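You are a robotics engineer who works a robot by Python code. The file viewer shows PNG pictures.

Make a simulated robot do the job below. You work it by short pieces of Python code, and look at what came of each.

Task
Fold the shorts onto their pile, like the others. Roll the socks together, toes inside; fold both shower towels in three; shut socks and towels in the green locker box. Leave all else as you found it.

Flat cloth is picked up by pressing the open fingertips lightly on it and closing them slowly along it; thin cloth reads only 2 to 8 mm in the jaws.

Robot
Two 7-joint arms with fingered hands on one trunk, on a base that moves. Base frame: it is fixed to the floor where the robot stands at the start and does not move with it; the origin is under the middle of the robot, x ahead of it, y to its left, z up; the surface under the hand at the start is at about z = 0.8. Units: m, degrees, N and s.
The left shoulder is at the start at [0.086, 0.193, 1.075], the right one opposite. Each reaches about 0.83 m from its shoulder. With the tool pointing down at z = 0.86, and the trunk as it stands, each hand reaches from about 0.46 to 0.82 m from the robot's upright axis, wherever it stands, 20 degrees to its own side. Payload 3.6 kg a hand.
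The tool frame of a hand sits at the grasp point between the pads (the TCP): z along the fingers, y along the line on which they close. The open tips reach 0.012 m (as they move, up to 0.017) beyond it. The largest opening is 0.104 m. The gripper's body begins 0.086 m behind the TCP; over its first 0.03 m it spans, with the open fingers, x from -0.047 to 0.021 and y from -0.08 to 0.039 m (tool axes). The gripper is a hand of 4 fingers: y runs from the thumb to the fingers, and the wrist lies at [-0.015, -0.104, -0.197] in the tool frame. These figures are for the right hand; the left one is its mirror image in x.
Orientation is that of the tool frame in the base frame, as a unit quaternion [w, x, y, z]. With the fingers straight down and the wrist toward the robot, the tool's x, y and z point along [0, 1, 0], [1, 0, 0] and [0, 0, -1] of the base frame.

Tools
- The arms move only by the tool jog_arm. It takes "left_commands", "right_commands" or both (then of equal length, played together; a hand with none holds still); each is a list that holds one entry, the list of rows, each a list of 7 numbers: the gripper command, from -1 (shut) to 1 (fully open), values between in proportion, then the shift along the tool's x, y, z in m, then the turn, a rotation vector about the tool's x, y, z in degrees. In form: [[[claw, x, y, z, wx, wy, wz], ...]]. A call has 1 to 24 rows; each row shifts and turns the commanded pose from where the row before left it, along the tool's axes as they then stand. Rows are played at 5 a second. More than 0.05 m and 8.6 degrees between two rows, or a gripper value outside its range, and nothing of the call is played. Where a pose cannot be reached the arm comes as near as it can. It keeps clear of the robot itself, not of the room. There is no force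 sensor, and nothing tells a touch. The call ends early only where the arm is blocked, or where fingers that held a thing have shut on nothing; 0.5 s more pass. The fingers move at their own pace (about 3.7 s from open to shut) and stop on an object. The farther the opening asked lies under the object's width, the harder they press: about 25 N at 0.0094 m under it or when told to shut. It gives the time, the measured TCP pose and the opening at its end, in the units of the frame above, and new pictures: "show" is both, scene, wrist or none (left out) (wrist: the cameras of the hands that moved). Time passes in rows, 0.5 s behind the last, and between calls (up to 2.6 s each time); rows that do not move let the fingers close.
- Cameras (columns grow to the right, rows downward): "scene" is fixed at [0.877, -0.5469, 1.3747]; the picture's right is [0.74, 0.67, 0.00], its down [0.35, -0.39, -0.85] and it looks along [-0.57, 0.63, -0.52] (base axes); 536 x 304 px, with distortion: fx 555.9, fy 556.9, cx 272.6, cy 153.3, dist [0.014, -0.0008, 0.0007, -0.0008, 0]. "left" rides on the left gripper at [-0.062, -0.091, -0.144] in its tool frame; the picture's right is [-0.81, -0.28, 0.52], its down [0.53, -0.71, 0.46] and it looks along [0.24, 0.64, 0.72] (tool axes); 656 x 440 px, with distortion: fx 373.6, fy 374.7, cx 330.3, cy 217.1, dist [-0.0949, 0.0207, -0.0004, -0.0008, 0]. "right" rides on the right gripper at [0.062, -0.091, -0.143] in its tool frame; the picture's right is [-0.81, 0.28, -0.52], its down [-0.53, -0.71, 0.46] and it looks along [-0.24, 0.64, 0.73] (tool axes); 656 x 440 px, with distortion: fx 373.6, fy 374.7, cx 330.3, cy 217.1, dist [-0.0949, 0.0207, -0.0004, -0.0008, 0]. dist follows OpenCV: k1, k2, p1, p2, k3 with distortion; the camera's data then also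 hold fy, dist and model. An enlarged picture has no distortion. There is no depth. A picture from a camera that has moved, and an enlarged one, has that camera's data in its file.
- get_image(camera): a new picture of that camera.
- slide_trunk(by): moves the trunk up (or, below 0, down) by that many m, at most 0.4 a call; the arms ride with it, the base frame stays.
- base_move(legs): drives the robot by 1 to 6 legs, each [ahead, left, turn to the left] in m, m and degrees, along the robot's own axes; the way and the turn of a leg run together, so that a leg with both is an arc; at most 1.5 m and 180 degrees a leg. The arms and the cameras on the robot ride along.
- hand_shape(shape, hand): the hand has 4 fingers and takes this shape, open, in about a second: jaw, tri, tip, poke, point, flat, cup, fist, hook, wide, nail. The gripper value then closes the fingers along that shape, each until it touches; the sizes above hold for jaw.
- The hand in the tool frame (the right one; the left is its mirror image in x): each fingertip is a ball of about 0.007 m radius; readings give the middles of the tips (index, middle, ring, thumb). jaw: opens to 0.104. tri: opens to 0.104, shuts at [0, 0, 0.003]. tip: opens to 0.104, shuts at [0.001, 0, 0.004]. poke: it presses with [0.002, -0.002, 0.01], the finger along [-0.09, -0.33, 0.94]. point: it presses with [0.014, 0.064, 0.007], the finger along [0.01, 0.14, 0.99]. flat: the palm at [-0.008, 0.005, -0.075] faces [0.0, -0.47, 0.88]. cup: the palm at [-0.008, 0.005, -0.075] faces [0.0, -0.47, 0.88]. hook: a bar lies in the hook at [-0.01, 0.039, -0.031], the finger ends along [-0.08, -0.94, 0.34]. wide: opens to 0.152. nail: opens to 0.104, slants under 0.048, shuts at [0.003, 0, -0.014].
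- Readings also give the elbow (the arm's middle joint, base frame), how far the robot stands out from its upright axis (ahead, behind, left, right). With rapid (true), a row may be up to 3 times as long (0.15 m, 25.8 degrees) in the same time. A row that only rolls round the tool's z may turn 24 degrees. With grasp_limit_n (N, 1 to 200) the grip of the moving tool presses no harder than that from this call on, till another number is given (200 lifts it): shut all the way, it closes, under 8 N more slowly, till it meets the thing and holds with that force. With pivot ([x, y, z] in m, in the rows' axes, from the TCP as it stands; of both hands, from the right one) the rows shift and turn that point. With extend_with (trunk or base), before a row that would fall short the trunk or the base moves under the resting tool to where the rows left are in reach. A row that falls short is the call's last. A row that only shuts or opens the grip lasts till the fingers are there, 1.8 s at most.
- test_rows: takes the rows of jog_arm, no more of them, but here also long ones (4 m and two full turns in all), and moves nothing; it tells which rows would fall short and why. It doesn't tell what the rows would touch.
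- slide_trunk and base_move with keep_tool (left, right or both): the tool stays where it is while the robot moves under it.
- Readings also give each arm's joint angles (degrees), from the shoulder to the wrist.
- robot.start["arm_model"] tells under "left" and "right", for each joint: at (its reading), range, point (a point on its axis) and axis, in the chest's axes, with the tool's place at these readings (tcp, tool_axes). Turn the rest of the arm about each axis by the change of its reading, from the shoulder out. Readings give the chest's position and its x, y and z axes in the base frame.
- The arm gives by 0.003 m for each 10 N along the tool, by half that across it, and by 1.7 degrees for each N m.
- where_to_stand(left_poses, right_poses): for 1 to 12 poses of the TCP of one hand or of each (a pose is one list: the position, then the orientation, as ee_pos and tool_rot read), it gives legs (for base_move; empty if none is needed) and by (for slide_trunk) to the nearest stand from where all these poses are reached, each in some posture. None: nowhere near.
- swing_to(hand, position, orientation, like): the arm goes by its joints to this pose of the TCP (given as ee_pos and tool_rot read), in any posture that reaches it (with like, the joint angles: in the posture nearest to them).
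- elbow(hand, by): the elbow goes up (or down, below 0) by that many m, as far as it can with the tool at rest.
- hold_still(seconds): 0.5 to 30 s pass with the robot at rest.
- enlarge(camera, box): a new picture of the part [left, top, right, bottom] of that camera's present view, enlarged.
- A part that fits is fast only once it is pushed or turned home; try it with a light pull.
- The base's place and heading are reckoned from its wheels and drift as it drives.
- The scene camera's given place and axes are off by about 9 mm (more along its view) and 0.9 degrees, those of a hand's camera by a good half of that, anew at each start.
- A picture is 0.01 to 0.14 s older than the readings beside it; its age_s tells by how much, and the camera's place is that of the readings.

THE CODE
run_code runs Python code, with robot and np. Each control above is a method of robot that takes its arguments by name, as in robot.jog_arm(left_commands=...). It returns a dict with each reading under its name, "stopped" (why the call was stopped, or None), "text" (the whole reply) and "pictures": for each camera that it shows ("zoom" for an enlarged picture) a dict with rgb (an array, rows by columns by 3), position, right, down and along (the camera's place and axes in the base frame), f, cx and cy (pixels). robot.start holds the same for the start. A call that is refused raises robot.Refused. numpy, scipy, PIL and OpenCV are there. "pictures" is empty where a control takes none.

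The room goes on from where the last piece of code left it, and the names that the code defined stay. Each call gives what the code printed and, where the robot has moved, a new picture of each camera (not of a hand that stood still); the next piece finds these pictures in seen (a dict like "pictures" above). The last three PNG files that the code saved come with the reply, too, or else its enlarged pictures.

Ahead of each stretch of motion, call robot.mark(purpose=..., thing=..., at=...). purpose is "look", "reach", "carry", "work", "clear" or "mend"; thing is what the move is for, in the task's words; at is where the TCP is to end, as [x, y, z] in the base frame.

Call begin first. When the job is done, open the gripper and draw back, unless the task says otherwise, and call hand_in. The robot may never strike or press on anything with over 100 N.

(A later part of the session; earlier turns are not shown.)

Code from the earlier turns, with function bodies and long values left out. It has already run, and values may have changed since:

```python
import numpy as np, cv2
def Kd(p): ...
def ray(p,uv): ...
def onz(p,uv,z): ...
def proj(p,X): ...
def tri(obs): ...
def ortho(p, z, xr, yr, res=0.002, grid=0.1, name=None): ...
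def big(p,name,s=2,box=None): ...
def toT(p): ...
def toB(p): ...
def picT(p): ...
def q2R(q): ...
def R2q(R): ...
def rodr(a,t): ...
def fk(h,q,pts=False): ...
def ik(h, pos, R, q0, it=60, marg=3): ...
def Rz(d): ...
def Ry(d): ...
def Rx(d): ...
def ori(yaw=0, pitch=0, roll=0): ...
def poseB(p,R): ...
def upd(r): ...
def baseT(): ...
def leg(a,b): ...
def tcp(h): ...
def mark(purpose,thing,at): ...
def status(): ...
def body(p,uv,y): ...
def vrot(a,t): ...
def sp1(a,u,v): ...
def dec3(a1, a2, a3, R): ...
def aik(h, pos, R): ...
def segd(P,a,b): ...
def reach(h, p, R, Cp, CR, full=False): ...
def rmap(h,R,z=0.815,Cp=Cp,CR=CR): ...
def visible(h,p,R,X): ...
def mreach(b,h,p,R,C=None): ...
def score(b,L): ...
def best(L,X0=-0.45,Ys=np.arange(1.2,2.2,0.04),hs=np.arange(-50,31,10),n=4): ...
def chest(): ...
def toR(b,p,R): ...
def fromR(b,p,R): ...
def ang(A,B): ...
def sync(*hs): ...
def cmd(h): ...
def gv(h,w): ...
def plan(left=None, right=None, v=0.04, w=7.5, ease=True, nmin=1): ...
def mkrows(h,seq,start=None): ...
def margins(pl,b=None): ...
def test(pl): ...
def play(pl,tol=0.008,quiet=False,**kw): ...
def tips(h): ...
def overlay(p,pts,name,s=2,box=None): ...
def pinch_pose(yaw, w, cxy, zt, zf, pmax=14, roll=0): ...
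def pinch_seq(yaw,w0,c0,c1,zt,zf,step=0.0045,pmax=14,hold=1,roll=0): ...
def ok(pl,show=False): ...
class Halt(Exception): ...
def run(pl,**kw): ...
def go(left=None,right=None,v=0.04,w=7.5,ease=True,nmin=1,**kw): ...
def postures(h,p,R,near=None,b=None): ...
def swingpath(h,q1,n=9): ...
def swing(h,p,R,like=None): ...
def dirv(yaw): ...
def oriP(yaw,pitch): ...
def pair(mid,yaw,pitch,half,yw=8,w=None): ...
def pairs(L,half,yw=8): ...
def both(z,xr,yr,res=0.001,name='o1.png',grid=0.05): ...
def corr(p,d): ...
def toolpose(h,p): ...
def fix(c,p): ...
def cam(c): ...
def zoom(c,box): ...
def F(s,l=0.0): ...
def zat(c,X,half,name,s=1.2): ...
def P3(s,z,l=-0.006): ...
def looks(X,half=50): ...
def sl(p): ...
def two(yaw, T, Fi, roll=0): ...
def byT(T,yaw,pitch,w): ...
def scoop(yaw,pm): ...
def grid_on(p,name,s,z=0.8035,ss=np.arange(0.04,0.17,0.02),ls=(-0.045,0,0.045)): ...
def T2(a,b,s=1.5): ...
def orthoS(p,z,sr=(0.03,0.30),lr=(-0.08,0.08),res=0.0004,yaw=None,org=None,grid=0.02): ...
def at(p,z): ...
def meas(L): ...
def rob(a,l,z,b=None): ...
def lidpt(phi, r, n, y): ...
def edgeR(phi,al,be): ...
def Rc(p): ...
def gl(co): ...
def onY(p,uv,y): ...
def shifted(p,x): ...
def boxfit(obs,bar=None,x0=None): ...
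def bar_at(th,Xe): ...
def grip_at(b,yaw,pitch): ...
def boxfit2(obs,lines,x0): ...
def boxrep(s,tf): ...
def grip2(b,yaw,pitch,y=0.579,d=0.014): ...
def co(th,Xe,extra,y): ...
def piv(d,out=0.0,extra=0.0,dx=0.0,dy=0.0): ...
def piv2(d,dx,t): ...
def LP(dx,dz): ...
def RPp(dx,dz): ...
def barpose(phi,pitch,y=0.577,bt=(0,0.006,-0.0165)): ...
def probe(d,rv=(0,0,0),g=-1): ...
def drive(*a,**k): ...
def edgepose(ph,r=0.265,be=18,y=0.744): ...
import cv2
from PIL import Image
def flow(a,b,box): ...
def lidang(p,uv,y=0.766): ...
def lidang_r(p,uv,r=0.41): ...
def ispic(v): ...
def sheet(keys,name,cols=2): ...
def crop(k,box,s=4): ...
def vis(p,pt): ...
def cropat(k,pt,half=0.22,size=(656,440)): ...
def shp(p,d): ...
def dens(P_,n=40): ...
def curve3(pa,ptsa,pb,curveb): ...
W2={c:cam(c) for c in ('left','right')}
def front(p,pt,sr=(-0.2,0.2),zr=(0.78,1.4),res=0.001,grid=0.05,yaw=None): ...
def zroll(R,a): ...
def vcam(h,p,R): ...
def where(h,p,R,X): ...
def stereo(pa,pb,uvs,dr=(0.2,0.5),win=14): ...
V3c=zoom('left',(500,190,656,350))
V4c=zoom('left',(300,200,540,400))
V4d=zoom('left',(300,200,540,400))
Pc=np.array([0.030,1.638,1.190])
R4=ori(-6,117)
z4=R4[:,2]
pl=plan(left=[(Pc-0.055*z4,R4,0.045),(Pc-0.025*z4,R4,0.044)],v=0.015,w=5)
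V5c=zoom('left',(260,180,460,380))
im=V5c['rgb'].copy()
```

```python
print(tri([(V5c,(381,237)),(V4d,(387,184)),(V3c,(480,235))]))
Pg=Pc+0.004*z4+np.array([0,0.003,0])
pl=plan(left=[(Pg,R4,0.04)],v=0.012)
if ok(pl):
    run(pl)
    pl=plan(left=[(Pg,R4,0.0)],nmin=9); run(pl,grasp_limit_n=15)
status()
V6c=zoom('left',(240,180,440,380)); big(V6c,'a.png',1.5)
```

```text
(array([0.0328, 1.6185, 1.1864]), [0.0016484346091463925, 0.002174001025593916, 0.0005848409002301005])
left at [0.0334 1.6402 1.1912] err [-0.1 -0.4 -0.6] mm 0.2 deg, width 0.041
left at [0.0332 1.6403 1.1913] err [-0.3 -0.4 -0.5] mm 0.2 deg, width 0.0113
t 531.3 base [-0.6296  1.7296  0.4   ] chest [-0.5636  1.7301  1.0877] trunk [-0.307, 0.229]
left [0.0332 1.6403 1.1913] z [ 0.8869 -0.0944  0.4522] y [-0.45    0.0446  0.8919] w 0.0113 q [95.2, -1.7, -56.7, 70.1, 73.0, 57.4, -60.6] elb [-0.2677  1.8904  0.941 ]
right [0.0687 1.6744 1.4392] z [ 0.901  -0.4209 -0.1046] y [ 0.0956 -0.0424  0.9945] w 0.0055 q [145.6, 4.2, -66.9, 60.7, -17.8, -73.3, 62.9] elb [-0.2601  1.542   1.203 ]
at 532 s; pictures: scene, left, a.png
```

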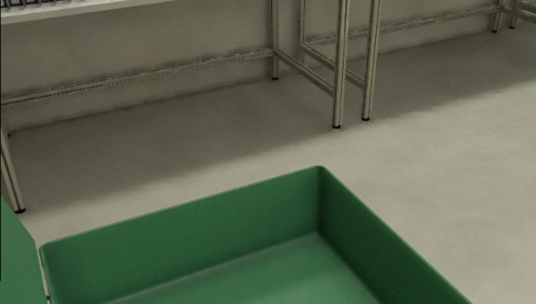

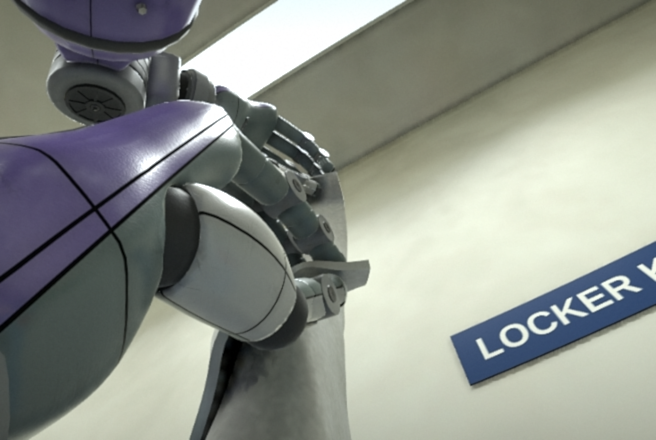

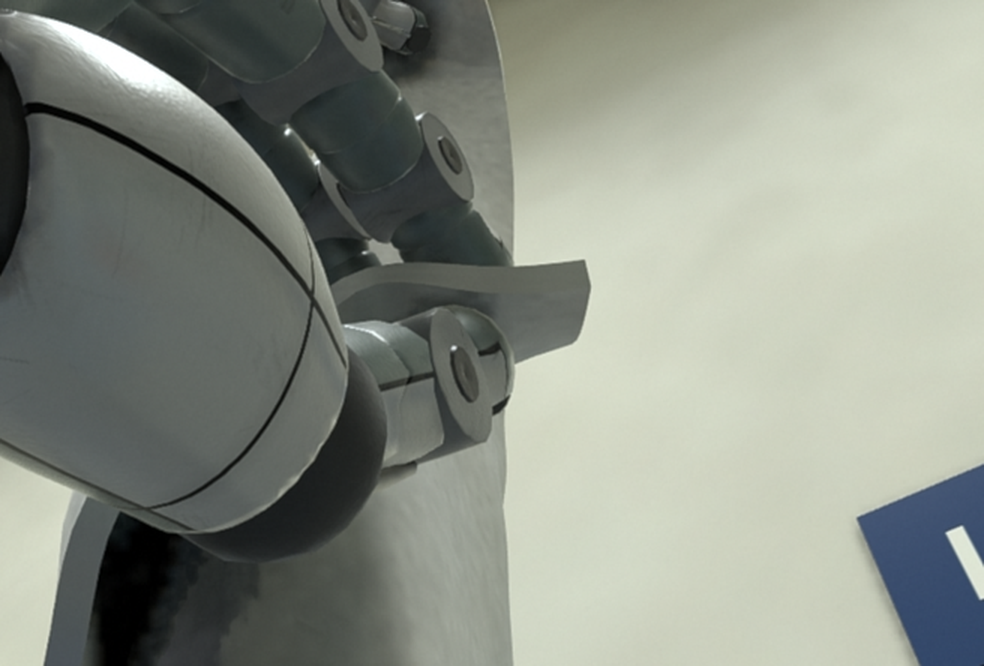

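```python
pR0,RR0=tcp('right'); pL0,RL0=tcp('left')
Rpos=[(0.055,1.665,1.44),(0.02,1.635,1.435),(-0.02,1.60,1.425),(-0.05,1.578,1.41)]
dd=[(-0.085,0.045,-0.225),(-0.075,0.16,-0.165),(-0.03,0.23,-0.075),(0,0.246,0)]
Rw=[(np.array(p),ori(y,t),0.0) for p,(y,t) in zip(Rpos,[(-20,82),(-10,78),(0,74),(8,70)])]
Lw=[(np.array(p)+np.array(d),ori(y,t),0.0) for p,d,(y,t) in zip(Rpos,dd,[(-14,106),(-24,94),(-32,82),(-35,74)])]
print([round(np.linalg.norm(d),3) for d in dd])
pl=plan(left=Lw,right=Rw,v=0.025,w=5)
print(ok(pl,True))
for p,R,_ in Lw: print([ (e[1],e[2]) for e in sorted(postures('left',p,R),key=lambda e:-e[1])[:1]], min(e[2][2] for e in postures('left',p,R)))
```

```text
[np.float64(0.245), np.float64(0.242), np.float64(0.244), np.float64(0.246)]
left 15 rows, margins [30, 37, 42, 38, 31, 26, 22, 20, 20, 22, 26, 31, 36, 42, 45]
right 15 rows, margins [26, 27, 27, 28, 30, 31, 33, 35, 36, 38, 40, 40, 39, 39, 39]
True
[(35, [0.335, 0.242, 0.897])] 0.842
[(20, [0.298, 0.418, 1.113])] 0.876
[(31, [0.379, 0.243, 0.987])] 0.986
[(45, [0.37, 0.319, 1.092])] 1.075
at 532 s; pictures: scene
```

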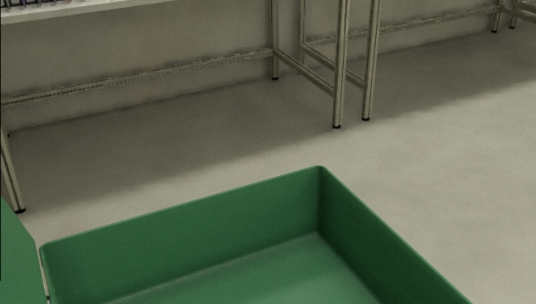

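```python
mark('work','white shower towel',Lw[-1][0]); run(pl); status()
```

```text
left at [-0.0506  1.8237  1.4103] err [-0.6 -0.3  0.3] mm 0.3 deg, width 0.0051
right at [-0.0498  1.5783  1.4098] err [ 0.2  0.3 -0.2] mm 0.2 deg, width 0.0055
t 536.5 base [-0.6296  1.7296  0.4   ] chest [-0.5637  1.73    1.088 ] trunk [-0.307, 0.229]
left [-0.0506  1.8237  1.4103] z [ 0.7893 -0.5489 -0.2751] y [ 0.2234 -0.1605  0.9614] w 0.0051 q [118.7, 14.5, -7.0, 98.3, 45.4, -65.1, 8.4] elb [-0.2441  1.998   1.078 ]
right [-0.0498  1.5783  1.4098] z [ 0.9306  0.1275 -0.343 ] y [0.3398 0.0468 0.9393] w 0.0055 q [138.3, 40.7, -44.7, 105.0, 32.1, -68.6, 45.8] elb [-0.3087  1.3509  1.159 ]
at 537 s; pictures: scene, right, left
```

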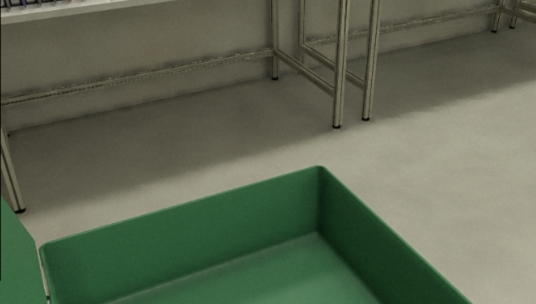

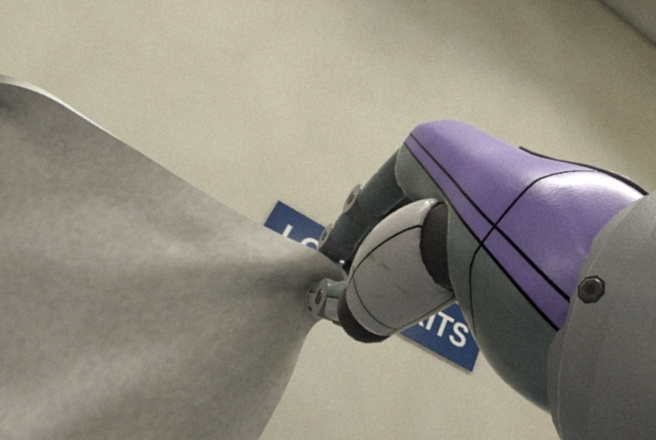

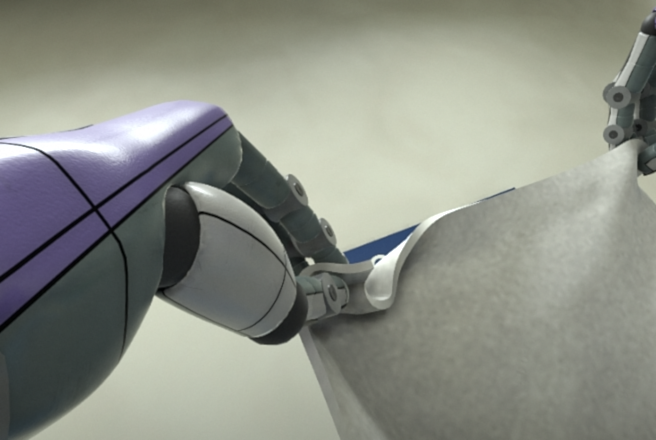

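```python
za=zoom('left',(270,170,500,360)); zb=zoom('right',(200,180,400,380)); sheet([za,zb],'a.png')
```

```text
at 540 s; pictures: a.png
```

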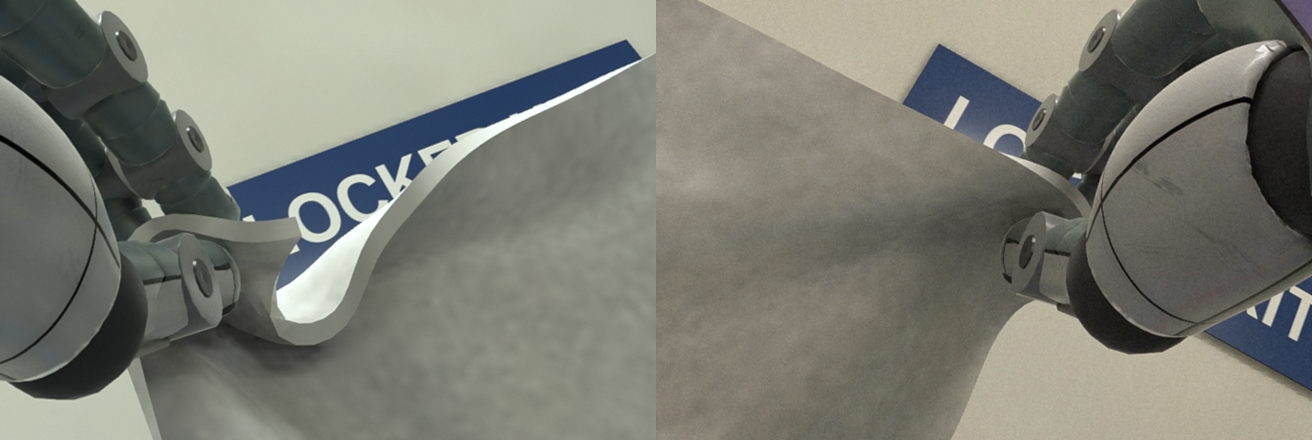

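```python
mark('work','white shower towel',(-0.29,1.70,1.12))
drive((-0.80,1.70,0))
b=baseT(); pL0,RL0=tcp('left'); pR0,RR0=tcp('right'); print(pL0,pR0)
Yc=1.695
Rw=[(np.array([-0.27,Yc-0.125,1.36]),ori(8,58),0.0),(np.array([-0.29,Yc-0.125,1.24]),ori(6,28),0.0),(np.array([-0.29,Yc-0.125,1.12]),ori(5,0),0.0)]
Lw=[(np.array([-0.27,Yc+0.125,1.36]),ori(-35,66),0.0),(np.array([-0.29,Yc+0.125,1.24]),ori(-30,48),0.0),(np.array([-0.29,Yc+0.125,1.12]),ori(-25,30),0.0)]
pl=plan(left=Lw,right=Rw,v=0.025,w=6)
print(ok(pl,True))
```

```text
legs [[-0.17, -0.029, -0.4]] base [-0.8023  1.6995 -0.2   ]
[-0.2179  1.7914  1.4107] [-0.2175  1.5456  1.4102]
left 14 rows, margins [43, 38, 34, 31, 28, 25, 22, 20, 18, 17, 16, 14, 14, 13]
right 14 rows, margins [36, 32, 29, 26, 24, 21, 20, 19, 17, 18, 16, 18, 16, 18]
True
at 542 s; pictures: scene, right, left
```

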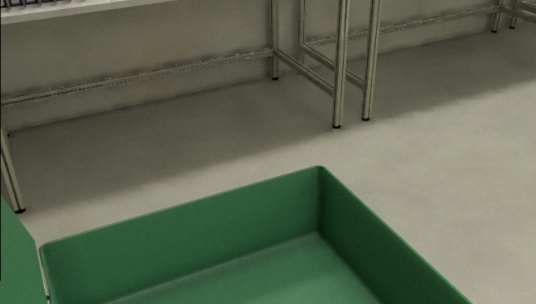

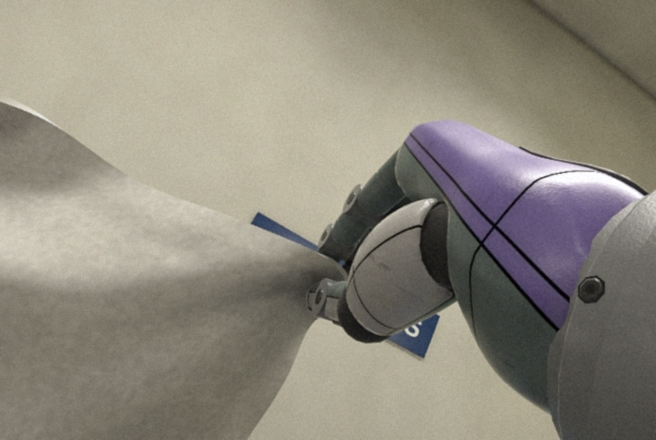

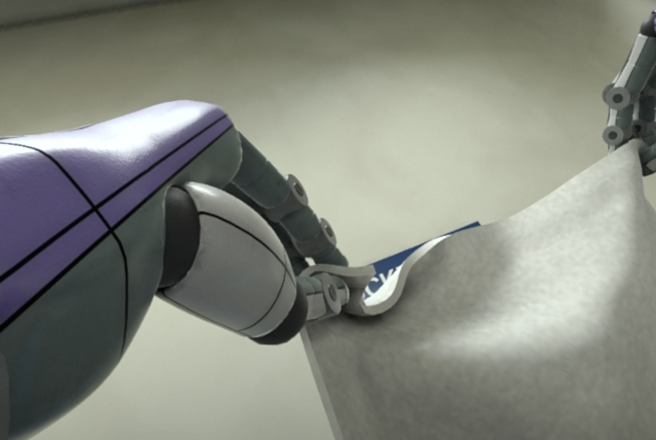

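```python
hw=0.128
Rw=[(np.array([-0.27,Yc-hw,1.36]),ori(8,58),0.0),(np.array([-0.285,Yc-hw,1.24]),ori(6,28),0.0),(np.array([-0.285,Yc-hw,1.12]),ori(5,-3),0.0)]
Lw=[(np.array([-0.27,Yc+hw,1.36]),ori(-35,66),0.0),(np.array([-0.285,Yc+hw,1.24]),ori(-30,46),0.0),(np.array([-0.285,Yc+hw,1.12]),ori(-25,25),0.0)]
pl=plan(left=Lw,right=Rw,v=0.025,w=6)
if ok(pl,True): run(pl)
status()
```

```text
left 15 rows, margins [43, 38, 35, 32, 29, 27, 25, 23, 21, 20, 19, 19, 18, 18, 18]
right 15 rows, margins [37, 33, 30, 27, 24, 23, 20, 20, 17, 19, 17, 17, 18, 17, 19]
left at [-0.2848  1.8233  1.1204] err [0.2 0.3 0.4] mm 0.2 deg, width 0.0051
right at [-0.2851  1.5667  1.1198] err [-0.1 -0.3 -0.2] mm 0.1 deg, width 0.0051
t 549.4 base [-0.8027  1.6993 -0.2   ] chest [-0.7312  1.7007  1.0881] trunk [-0.307, 0.229]
left [-0.2848  1.8233  1.1204] z [ 0.3808 -0.1793 -0.9071] y [ 0.8211 -0.3854  0.4209] w 0.0051 q [103.9, 36.9, -21.4, 125.4, 59.4, -99.7, 32.8] elb [-0.4644  2.0711  1.015 ]
right [-0.2851  1.5667  1.1198] z [-0.0501 -0.005  -0.9987] y [ 0.9949  0.088  -0.0503] w 0.0051 q [142.8, 41.5, -67.2, 103.3, 83.2, -102.3, 54.4] elb [-0.4818  1.3209  1.169 ]
at 550 s; pictures: scene, right, left
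```

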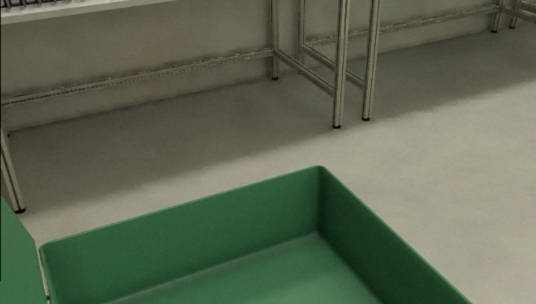

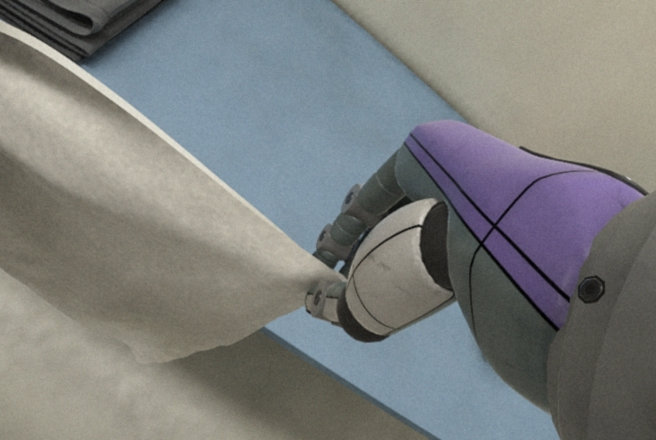

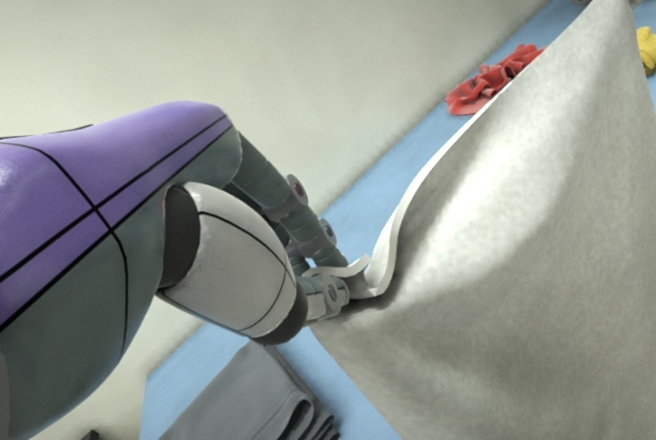

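```python
H1={c:cam(c) for c in ('left','right')}
zr1=zoom('right',(0,200,330,420))
im=front(H1['right'],(-0.285,Yc,1),sr=(-0.25,0.25),zr=(0.3,1.15),res=0.001,yaw=0)
Image.fromarray(np.hstack([im,front(zr1,(-0.285,Yc,1),sr=(-0.25,0.25),zr=(0.3,1.15),res=0.001,yaw=0)])).save('a.png')
a=zr1['rgb'].astype(float); a=np.clip((a-a.mean((0,1)))*2.5+128,0,255).astype('uint8'); Image.fromarray(a).resize((1312,888)).save('b.png')
print('table edge',onz(H1['right'],(265,328),0.8015),onz(H1['right'],(440,438),0.8015))
print('pile',onz(H1['right'],(85,60),0.805))
```

```text
table edge [-0.2077  1.5103  0.8015] [-0.2045  1.1864  0.8015]
pile [-0.0393  1.9381  0.805 ]
at 551 s; pictures: a.png, b.png
```

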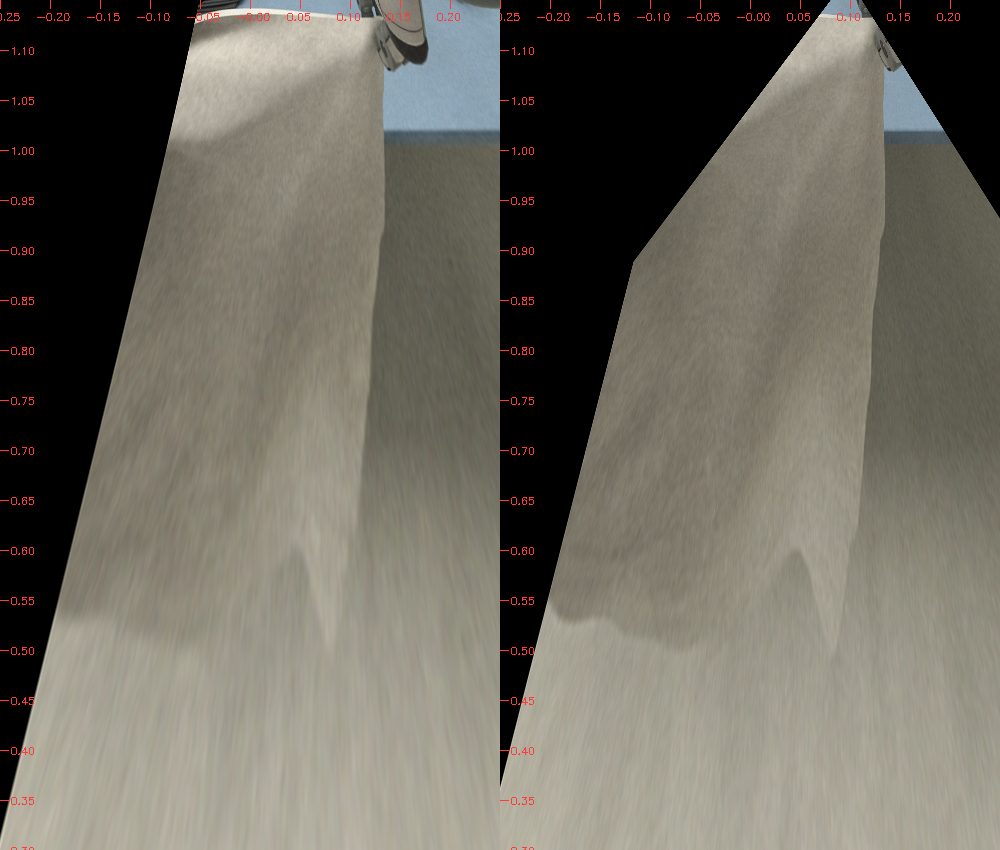

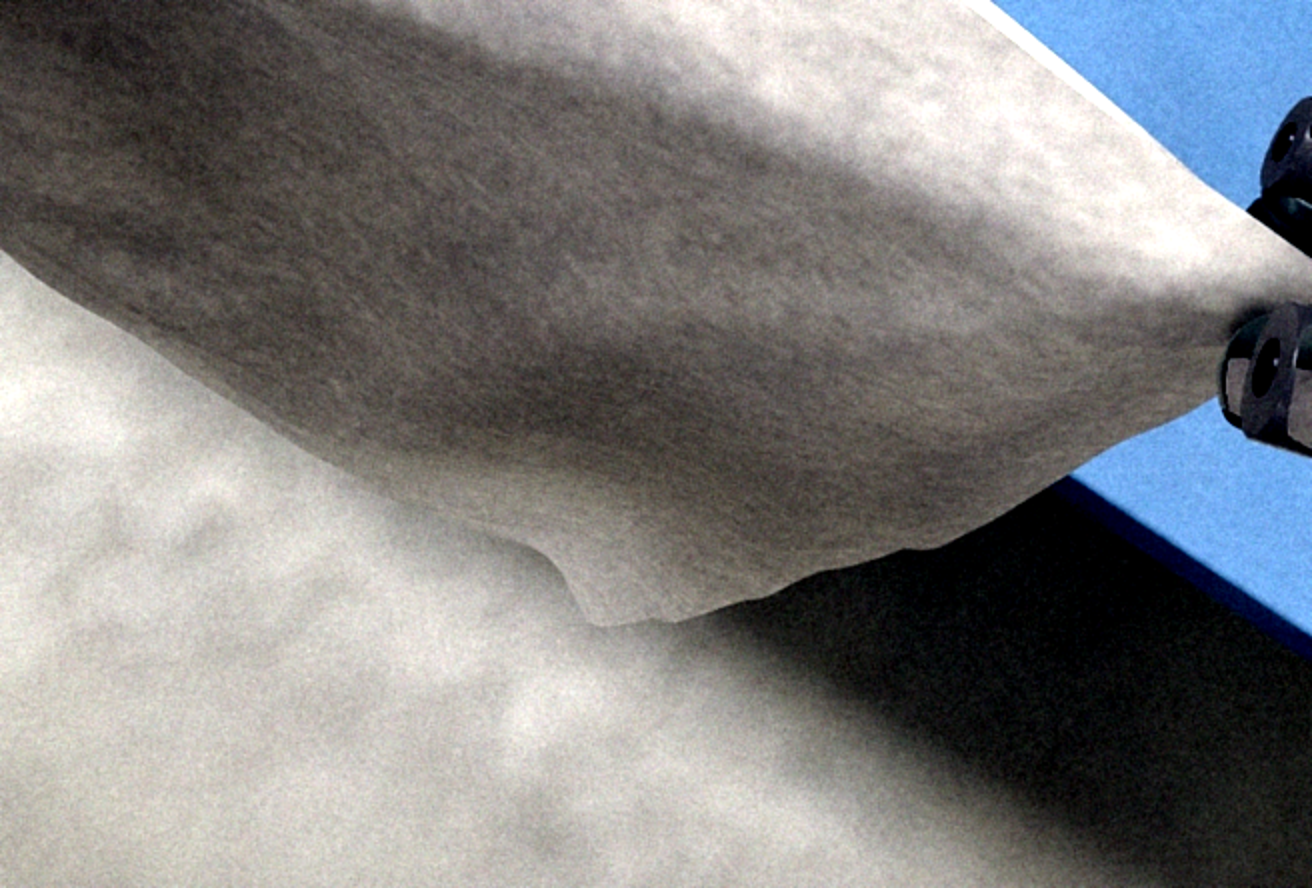

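```python
Rw=[(np.array([-0.06,Yc-hw,1.055]),ori(5,28),0.0)]
Lw=[(np.array([-0.06,Yc+hw,1.055]),ori(-28,32),0.0)]
pl=plan(left=Lw,right=Rw,v=0.022,w=5)
if ok(pl,True):
    mark('work','white shower towel',(0.31,Yc,1.055)); run(pl)
status()
```

```text
left 12 rows, margins [19, 22, 26, 29, 33, 37, 41, 46, 51, 56, 59, 58]
right 12 rows, margins [20, 22, 25, 27, 30, 33, 36, 38, 41, 43, 48, 50]
left at [-0.0589  1.8228  1.0555] err [ 1.1 -0.2  0.5] mm 0.3 deg, width 0.0051
right at [-0.0605  1.5673  1.0549] err [-0.5  0.3 -0.1] mm 0.4 deg, width 0.0051
t 554.0 base [-0.8027  1.6993 -0.2   ] chest [-0.7312  1.7007  1.0874] trunk [-0.307, 0.229]
left [-0.0589  1.8228  1.0555] z [ 0.468  -0.2479 -0.8483] y [ 0.7466 -0.4027  0.5296] w 0.0051 q [101.8, 24.5, -28.0, 78.5, 51.3, -62.5, -1.3] elb [-0.4358  2.0102  0.991 ]
right [-0.0605  1.5673  1.0549] z [ 0.4648  0.0388 -0.8846] y [0.8807 0.0832 0.4663] w 0.0051 q [126.6, 35.7, -74.8, 84.3, 44.3, -59.8, 49.5] elb [-0.4459  1.3478  1.096 ]
at 554 s; pictures: scene, right, left
```

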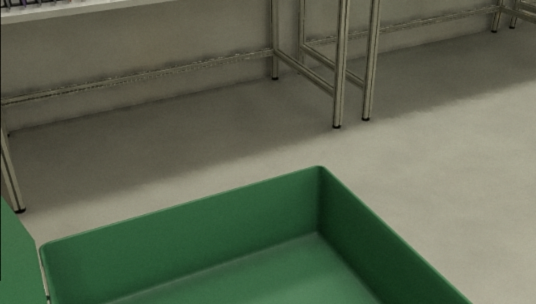

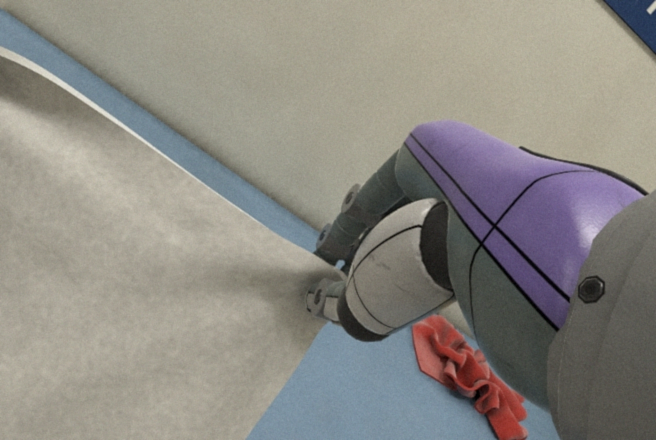

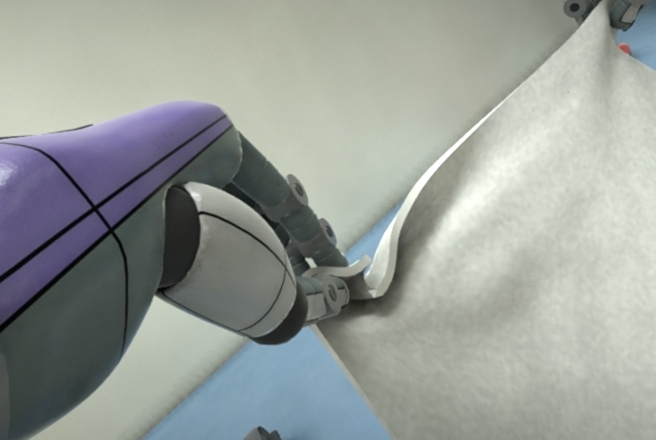

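```python
for X0 in (-0.50,-0.52,-0.55):
    b=(X0,1.70,0)
    print(X0,'far',[round(mreach(b,'right',np.array([0.305,Yc-hw,1.05]),ori(5,pt))) for pt in (35,45,55)],[round(mreach(b,'left',np.array([0.305,Yc+hw,1.05]),ori(-20,pt))) for pt in (35,45,55)],
      'near',[round(mreach(b,'right',np.array([0.05,Yc-hw,0.83]),ori(5,pt))) for pt in (25,35,45)],[round(mreach(b,'left',np.array([0.05,Yc+hw,0.83]),ori(-35,pt))) for pt in (25,35,45)])
```

```text
-0.5 far [49, 53, 55] [51, 55, 59] near [15, 14, 15] [23, 23, 25]
-0.52 far [47, 51, 53] [48, 53, 55] near [19, 18, 19] [28, 27, 29]
-0.55 far [40, 45, 48] [31, 44, 49] near [26, 24, 25] [35, 34, 35]
at 554 s; pictures: none, as the robot has not moved
```

```python
drive((-0.55,1.70,0))
pR0,_=tcp('right'); pL0,_=tcp('left'); print(pR0,pL0)
Rw=[(np.array([0.305,Yc-hw,1.05]),ori(5,42),0.0)]
Lw=[(np.array([0.305,Yc+hw,1.05]),ori(-22,44),0.0)]
pl=plan(left=Lw,right=Rw,v=0.02,w=5)
if ok(pl,True): run(pl)
status()
```

```text
legs [[0.253, 0.001, 0.2]] base [-0.5533  1.7031  0.    ]
[0.1884 1.5703 1.0544] [0.1891 1.8262 1.0552]
left 7 rows, margins [56, 54, 54, 51, 49, 44, 39]
right 7 rows, margins [51, 52, 51, 49, 48, 45, 44]
left at [0.3037 1.8225 1.0504] err [-1.3 -0.5  0.4] mm 0.3 deg, width 0.0051
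right at [0.304  1.5666 1.0506] err [-1.  -0.4  0.6] mm 0.2 deg, width 0.0051
t 561.5 base [-0.5528  1.7031  0.    ] chest [-0.4827  1.7021  1.0872] trunk [-0.306, 0.23]
left [0.3037 1.8225 1.0504] z [ 0.643  -0.2566 -0.7216] y [ 0.6681 -0.2725  0.6923] w 0.0051 q [110.3, 11.5, -26.7, 42.1, 53.9, -34.9, -21.0] elb [-0.1607  1.9443  1.029 ]
right [0.304  1.5666 1.0506] z [ 0.6696  0.0566 -0.7406] y [0.7377 0.0648 0.672 ] w 0.0051 q [122.8, 21.7, -74.8, 51.9, 31.2, -32.4, 48.6] elb [-0.166   1.4209  1.077 ]
at 562 s; pictures: scene, right, left
```

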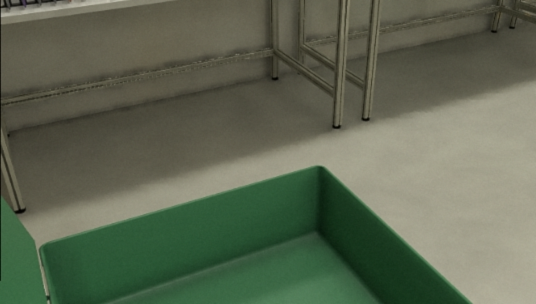

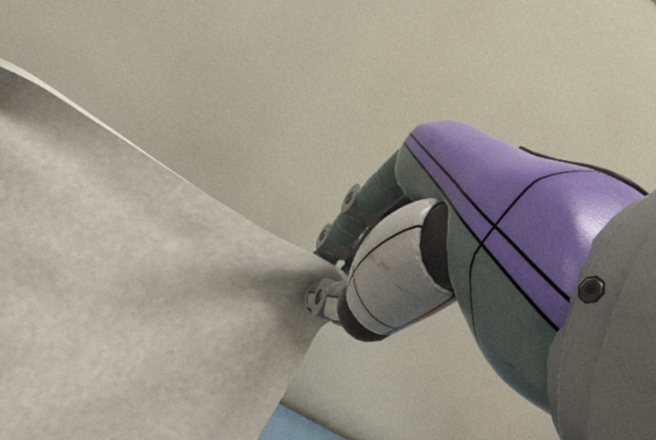

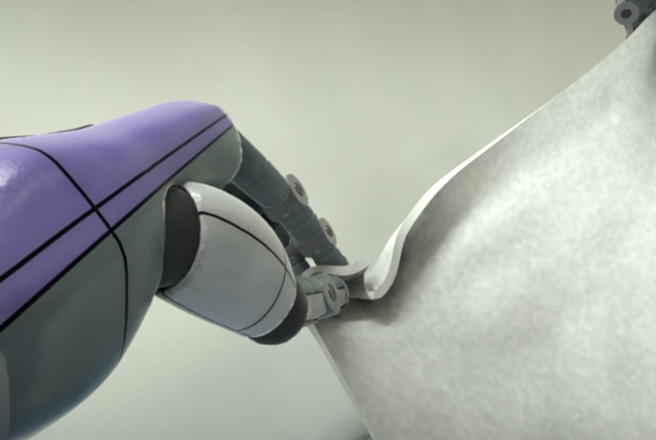

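```python
path=[(0.275,1.01,36),(0.22,0.975,28),(0.16,0.945,20),(0.105,0.90,14),(0.075,0.862,12)]
Rw=[(np.array([x,Yc-hw,z]),ori(5,p),0.0) for x,z,p in path]
Lw=[(np.array([x,Yc+hw,z]),ori(-25-3*i,p+4),0.0) for i,(x,z,p) in enumerate(path)]
pl=plan(left=Lw,right=Rw,v=0.018,w=5)
if ok(pl,True):
    mark('work','white shower towel',(0.075,Yc,0.862)); run(pl)
status()
both(0.81,(-0.25,0.35),(1.45,1.98),0.001,'o1.png',0.05)
```

```text
left 18 rows, margins [41, 46, 50, 52, 53, 55, 57, 59, 59, 61, 58, 55, 53, 50, 48, 46, 44, 44]
right 18 rows, margins [45, 47, 48, 49, 51, 53, 54, 55, 55, 54, 52, 49, 46, 44, 41, 39, 37, 36]
left at [0.0734 1.8228 0.8618] err [-1.6 -0.2 -0.2] mm 0.4 deg, width 0.0051
right at [0.074  1.5671 0.8623] err [-1.   0.1  0.3] mm 0.2 deg, width 0.0047
t 565.8 base [-0.5528  1.7031  0.    ] chest [-0.4827  1.7022  1.087 ] trunk [-0.306, 0.23]
left [0.0734 1.8228 0.8618] z [ 0.224  -0.165  -0.9605] y [ 0.7699 -0.5743  0.2783] w 0.0051 q [77.1, 35.1, -30.8, 100.6, 54.4, -65.4, -0.7] elb [-0.2673  2.0619  0.9   ]
right [0.074  1.5671 0.8623] z [ 0.2076  0.0199 -0.978 ] y [0.974  0.0887 0.2085] w 0.0047 q [109.7, 46.3, -79.5, 107.5, 38.4, -66.5, 63.0] elb [-0.2352  1.3042  1.023 ]
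at 566 s; pictures: scene, right, left, o1.png
```

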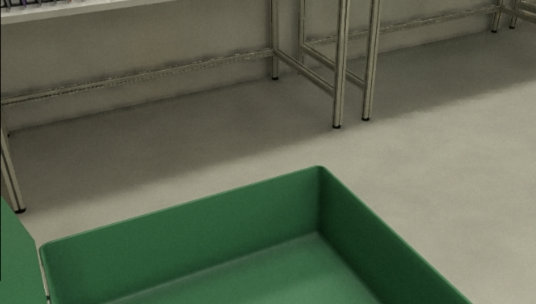

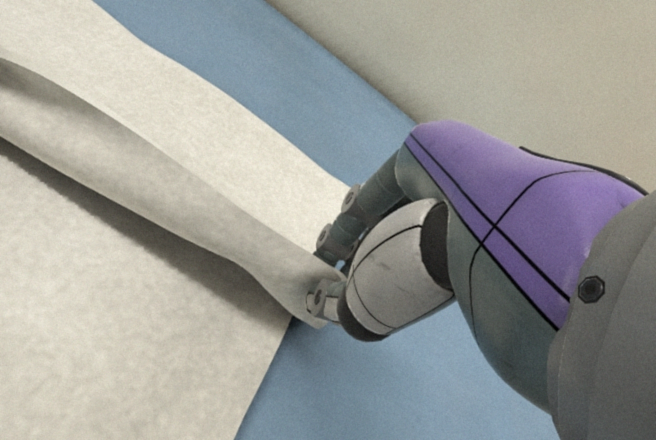

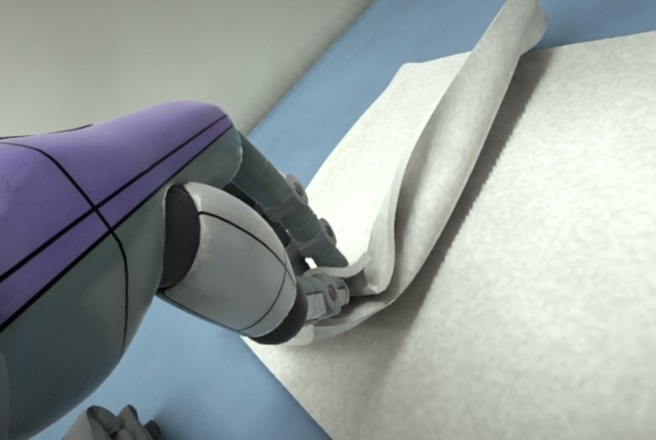

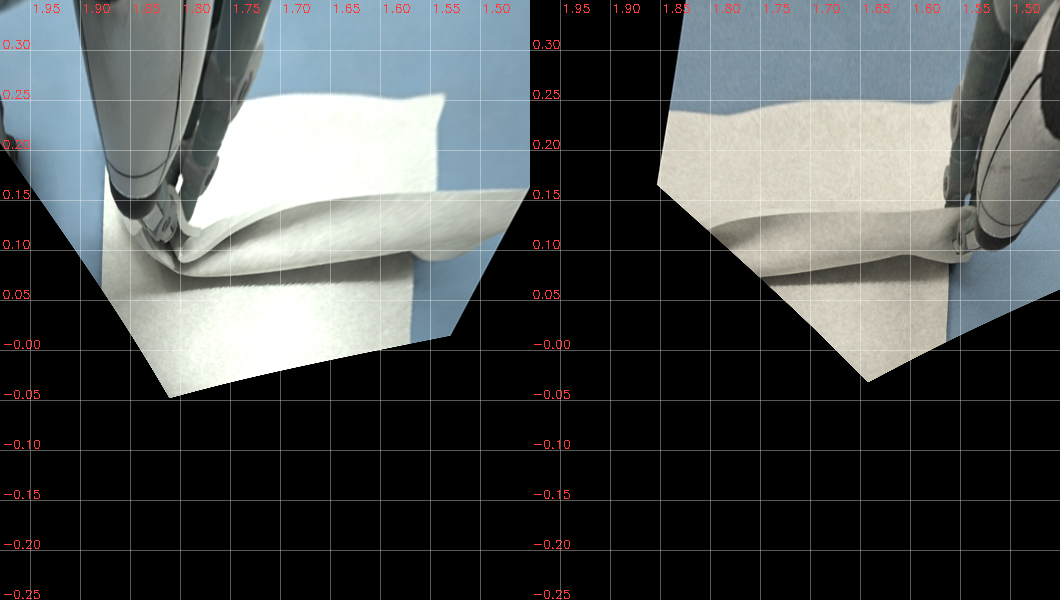

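```python
drive((-0.63,1.72,0),keep_tool='both'); status()
F1={c:cam(c) for c in ('left','right')}
both(0.825,(-0.05,0.35),(1.45,1.98),0.0008,'o1.png',0.05)
print('crease right corner',onz(F1['left'],(405,63),0.82),onz(F1['left'],(405,63),0.83))
```

```text
legs [[-0.077, 0.017, 0.0]] base [-0.6304  1.7171  0.    ]
t 568.3 base [-0.6304  1.7171  0.    ] chest [-0.562   1.719   1.0867] trunk [-0.305, 0.231]
left [0.0717 1.8225 0.8623] z [ 0.2222 -0.163  -0.9613] y [ 0.7695 -0.5762  0.2755] w 0.0051 q [88.0, 24.9, -33.9, 77.5, 55.4, -61.7, -11.0] elb [-0.2965  2.0279  0.925 ]
right [0.072  1.5668 0.8624] z [ 0.2076  0.0199 -0.978 ] y [0.974  0.0887 0.2085] w 0.0047 q [112.0, 39.1, -79.4, 86.2, 44.6, -57.0, 51.1] elb [-0.29    1.3524  1.027 ]
crease right corner [0.2317 1.5544 0.82  ] [0.2119 1.5738 0.83  ]
at 568 s; pictures: scene, o1.png
```

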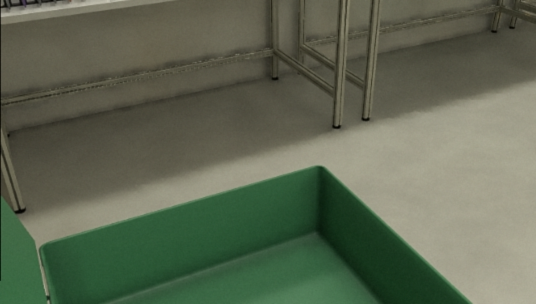

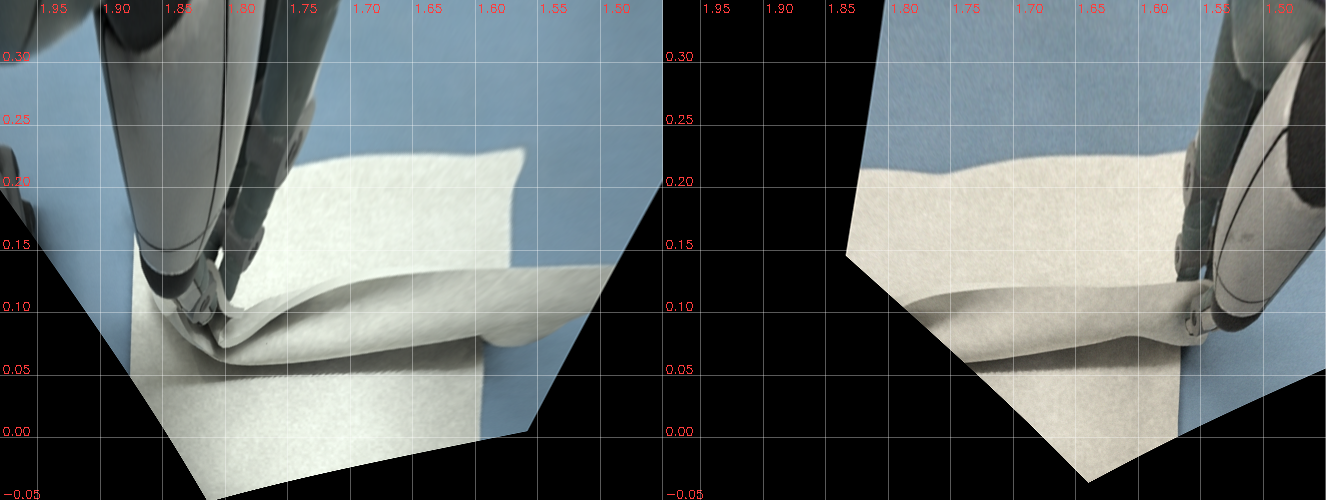

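```python
b=baseT()
for p in [(0.072,1.85,0.865),(0.10,1.85,0.89),(0.14,1.85,0.93)]:
    res=[]
    for yw in (-40,-55,-70,-85):
        for pt in (-10,0,10,20):
            for ro in (0,-15,15,30,-30):
                R=ori(yw,pt,ro); m=mreach(b,'left',np.array(p),R)
                if m>12:
                    u=where('left',p,R,[-0.16,1.72,0.806]); u2=where('left',p,R,[-0.16,1.58,0.806]); u3=where('left',p,R,[-0.16,1.86,0.806])
                    ins=lambda u: min(656-u[0],440-u[1],u[1])
                    res.append((max(ins(u),ins(u2),ins(u3)),yw,pt,ro,round(m),u.tolist(),u2.tolist()))
    print(p,sorted(res,reverse=True)[:3])
print(onz(W2['left'],(567,272),0.815),onz(W2['left'],(610,290),0.803),onz(W2['left'],(650,250),0.81))
```

```text
(0.072, 1.85, 0.865) [(np.float64(nan), -40, -10, 0, 45, [nan, nan], [nan, nan]), (np.float64(nan), -40, -10, 15, 49, [nan, nan], [nan, nan]), (np.float64(nan), -40, -10, 30, 49, [nan, nan], [nan, nan])]
(0.1, 1.85, 0.89) [(np.float64(nan), -40, -10, 0, 16, [nan, nan], [nan, nan]), (np.float64(nan), -40, -10, 15, 43, [nan, nan], [nan, nan]), (np.float64(nan), -40, -10, 30, 46, [nan, nan], [nan, nan])]
(0.14, 1.85, 0.93) [(np.float64(nan), -40, -10, 30, 36, [nan, nan], [nan, nan]), (np.float64(nan), -40, 0, 15, 39, [nan, nan], [nan, nan]), (np.float64(nan), -40, 0, 30, 45, [nan, nan], [nan, nan])]
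[0.36  1.798 0.815] [0.2986 1.8028 0.803 ] [0.2924 1.7359 0.81  ]
at 568 s; pictures: none, as the robot has not moved
```

```python
def ins(u): return -999 if np.isnan(u[0]) else min(656-u[0],440-u[1],u[1])
for p in [(0.072,1.85,0.865),(0.10,1.85,0.89),(0.14,1.85,0.93)]:
    res=[]
    for yw in (-55,-70,-85,-100):
        for pt in (-10,0,10,20):
            for ro in (0,15,30,45):
                R=ori(yw,pt,ro); m=mreach(b,'left',np.array(p),R)
                if m>12:
                    us=[where('left',p,R,[-0.16,y,0.806]) for y in (1.58,1.72,1.86)]
                    res.append((max(ins(u) for u in us),yw,pt,ro,round(m),[u.tolist() for u in us]))
    for r_ in sorted(res,reverse=True)[:3]: print(p,r_)
```

```text
(0.072, 1.85, 0.865) (np.float64(-5.0), -70, 20, 0, 36, [[661.0, -5.0], [785.0, 51.0], [nan, nan]])
(0.072, 1.85, 0.865) (np.float64(-42.0), -70, 10, 0, 33, [[646.0, -42.0], [764.0, 35.0], [nan, nan]])
(0.072, 1.85, 0.865) (np.float64(-52.0), -85, 20, 15, 42, [[568.0, -58.0], [687.0, -52.0], [nan, nan]])
(0.1, 1.85, 0.89) (np.float64(-79.0), -100, 20, 30, 19, [[521.0, -79.0], [637.0, -126.0], [nan, nan]])
(0.1, 1.85, 0.89) (np.float64(-104.0), -85, 10, 15, 19, [[579.0, -104.0], [nan, nan], [nan, nan]])
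(0.1, 1.85, 0.89) (np.float64(-113.0), -100, 10, 30, 32, [[471.0, -113.0], [590.0, -156.0], [nan, nan]])
(0.14, 1.85, 0.93) (-999, -55, 20, 45, 59, [[nan, nan], [nan, nan], [nan, nan]])
(0.14, 1.85, 0.93) (-999, -55, 20, 30, 57, [[nan, nan], [nan, nan], [nan, nan]])
(0.14, 1.85, 0.93) (-999, -55, 20, 15, 51, [[nan, nan], [nan, nan], [nan, nan]])
at 568 s; pictures: none, as the robot has not moved
```

```python
Y2=Yc+0.031
path=[(0.12,0.915,22,0.3),(0.185,0.98,38,0.7),(0.228,0.968,44,1),(0.195,0.932,38,1),(0.14,0.877,28,1),(0.10,0.842,20,1)]
Rw=[(np.array([x,Yc+f*(Y2-Yc)-hw,z]),ori(5,p),0.0) for x,z,p,f in path]
Lw=[(np.array([x+d,Yc+f*(Y2-Yc)+hw,z]),ori(yw,p+3),0.0) for (x,z,p,f),d,yw in zip(path,(0.005,0.012,0.018,0.018,0.016,0.012),(-30,-20,-14,-20,-28,-35))]
pl=plan(left=Lw,right=Rw,v=0.018,w=5)
if ok(pl,True):
    mark('work','white shower towel',(0.10,Y2,0.842)); run(pl)
status()
both(0.82,(-0.05,0.35),(1.45,1.98),0.0008,'o1.png',0.05)
```

```text
left 24 rows, margins [60, 60, 59, 58, 57, 57, 56, 55, 54, 52, 50, 40, 34, 35, 41, 46, 49, 52, 54, 56, 57, 58, 59, 59]
right 24 rows, margins [56, 57, 59, 58, 57, 55, 54, 53, 53, 52, 49, 46, 43, 44, 46, 49, 50, 51, 53, 54, 55, 56, 56, 57]
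left at [0.1118 1.8541 0.8426] err [-0.2  0.1  0.6] mm 0.3 deg, width 0.0051
right at [0.1004 1.5988 0.843 ] err [0.4 0.8 1. ] mm 0.1 deg, width 0.0047
t 574.2 base [-0.6305  1.7171  0.    ] chest [-0.5624  1.7192  1.0872] trunk [-0.305, 0.231]
left [0.1118 1.8541 0.8426] z [ 0.3241 -0.2257 -0.9187] y [ 0.7544 -0.5243  0.395 ] w 0.0051 q [87.2, 24.7, -32.0, 66.3, 62.6, -49.3, -23.4] elb [-0.2987  2.0282  0.922 ]
right [0.1004 1.5988 0.843 ] z [ 0.3425  0.0297 -0.939 ] y [0.9354 0.0829 0.3438] w 0.0047 q [106.1, 33.4, -77.2, 82.0, 29.4, -51.6, 58.2] elb [-0.2816  1.3789  0.997 ]
at 574 s; pictures: scene, right, left, o1.png
```

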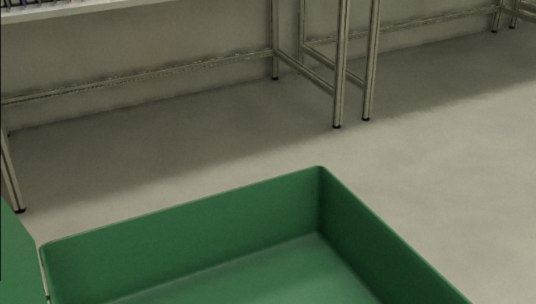

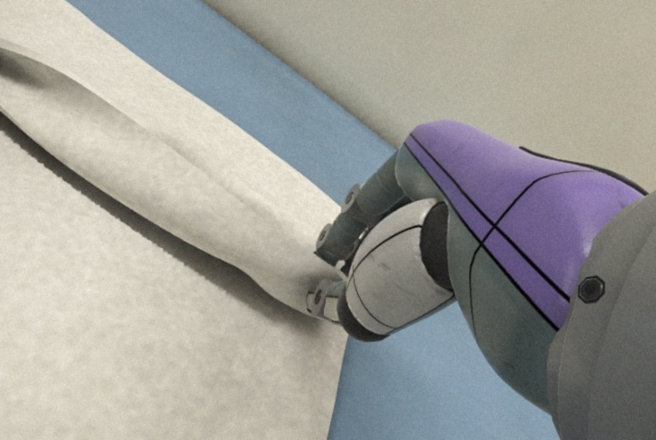

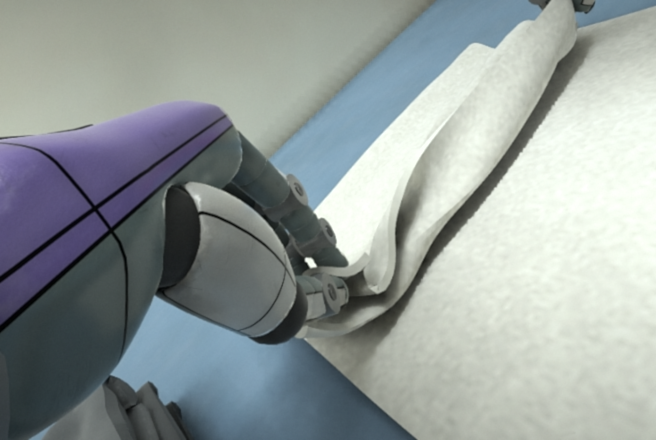

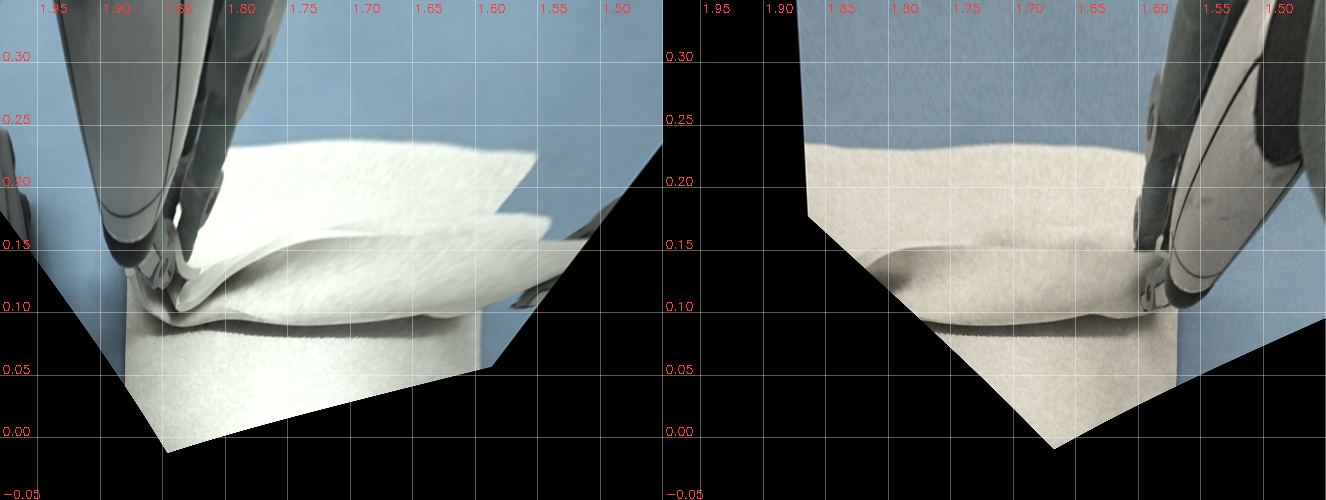

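```python
b=baseT()
for p in [(0.07,1.855,0.865),(0.07,1.855,0.885),(0.09,1.855,0.885)]:
    res=[]
    for yw in (-65,-75,-85,-95):
        for pt in (15,25,35,45):
            for ro in (-10,0,10,20):
                R=ori(yw,pt,ro); m=mreach(b,'left',np.array(p),R)
                if m>15:
                    us=[where('left',p,R,[-0.18,y,0.806]) for y in (1.58,1.65,1.72)]
                    res.append((max(ins(u) for u in us),yw,pt,ro,round(m),[u.tolist() for u in us]))
    for r_ in sorted(res,reverse=True)[:4]: print(p,r_)
```

```text
(0.07, 1.855, 0.865) (np.float64(9.0), -75, 25, 0, 19, [[647.0, 12.0], [696.0, 24.0], [774.0, 41.0]])
(0.07, 1.855, 0.865) (np.float64(-22.0), -85, 25, 10, 25, [[592.0, -22.0], [639.0, -22.0], [712.0, -22.0]])
(0.07, 1.855, 0.865) (np.float64(-23.0), -75, 15, 0, 21, [[630.0, -26.0], [679.0, -7.0], [754.0, 22.0]])
(0.07, 1.855, 0.865) (np.float64(-38.0), -85, 45, 20, 36, [[694.0, -21.0], [747.0, -41.0], [nan, nan]])
(0.07, 1.855, 0.885) (np.float64(22.0), -85, 35, 10, 16, [[634.0, 33.0], [681.0, 33.0], [756.0, 31.0]])
(0.07, 1.855, 0.885) (np.float64(3.0), -75, 25, 0, 23, [[653.0, 32.0], [701.0, 48.0], [777.0, 72.0]])
(0.07, 1.855, 0.885) (np.float64(-0.0), -85, 25, 10, 28, [[602.0, -4.0], [650.0, -0.0], [723.0, 6.0]])
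(0.07, 1.855, 0.885) (np.float64(-5.0), -75, 15, 0, 24, [[633.0, -5.0], [681.0, 18.0], [752.0, 52.0]])
(0.09, 1.855, 0.885) (np.float64(-62.0), -85, 35, 20, 35, [[690.0, -62.0], [nan, nan], [nan, nan]])
(0.09, 1.855, 0.885) (np.float64(-66.0), -75, 25, 10, 38, [[719.0, -66.0], [nan, nan], [nan, nan]])
(0.09, 1.855, 0.885) (np.float64(-85.0), -85, 45, 20, 25, [[741.0, -28.0], [nan, nan], [nan, nan]])
(0.09, 1.855, 0.885) (np.float64(-98.0), -75, 35, 10, 36, [[754.0, -31.0], [nan, nan], [nan, nan]])
at 574 s; pictures: none, as the robot has not moved
```

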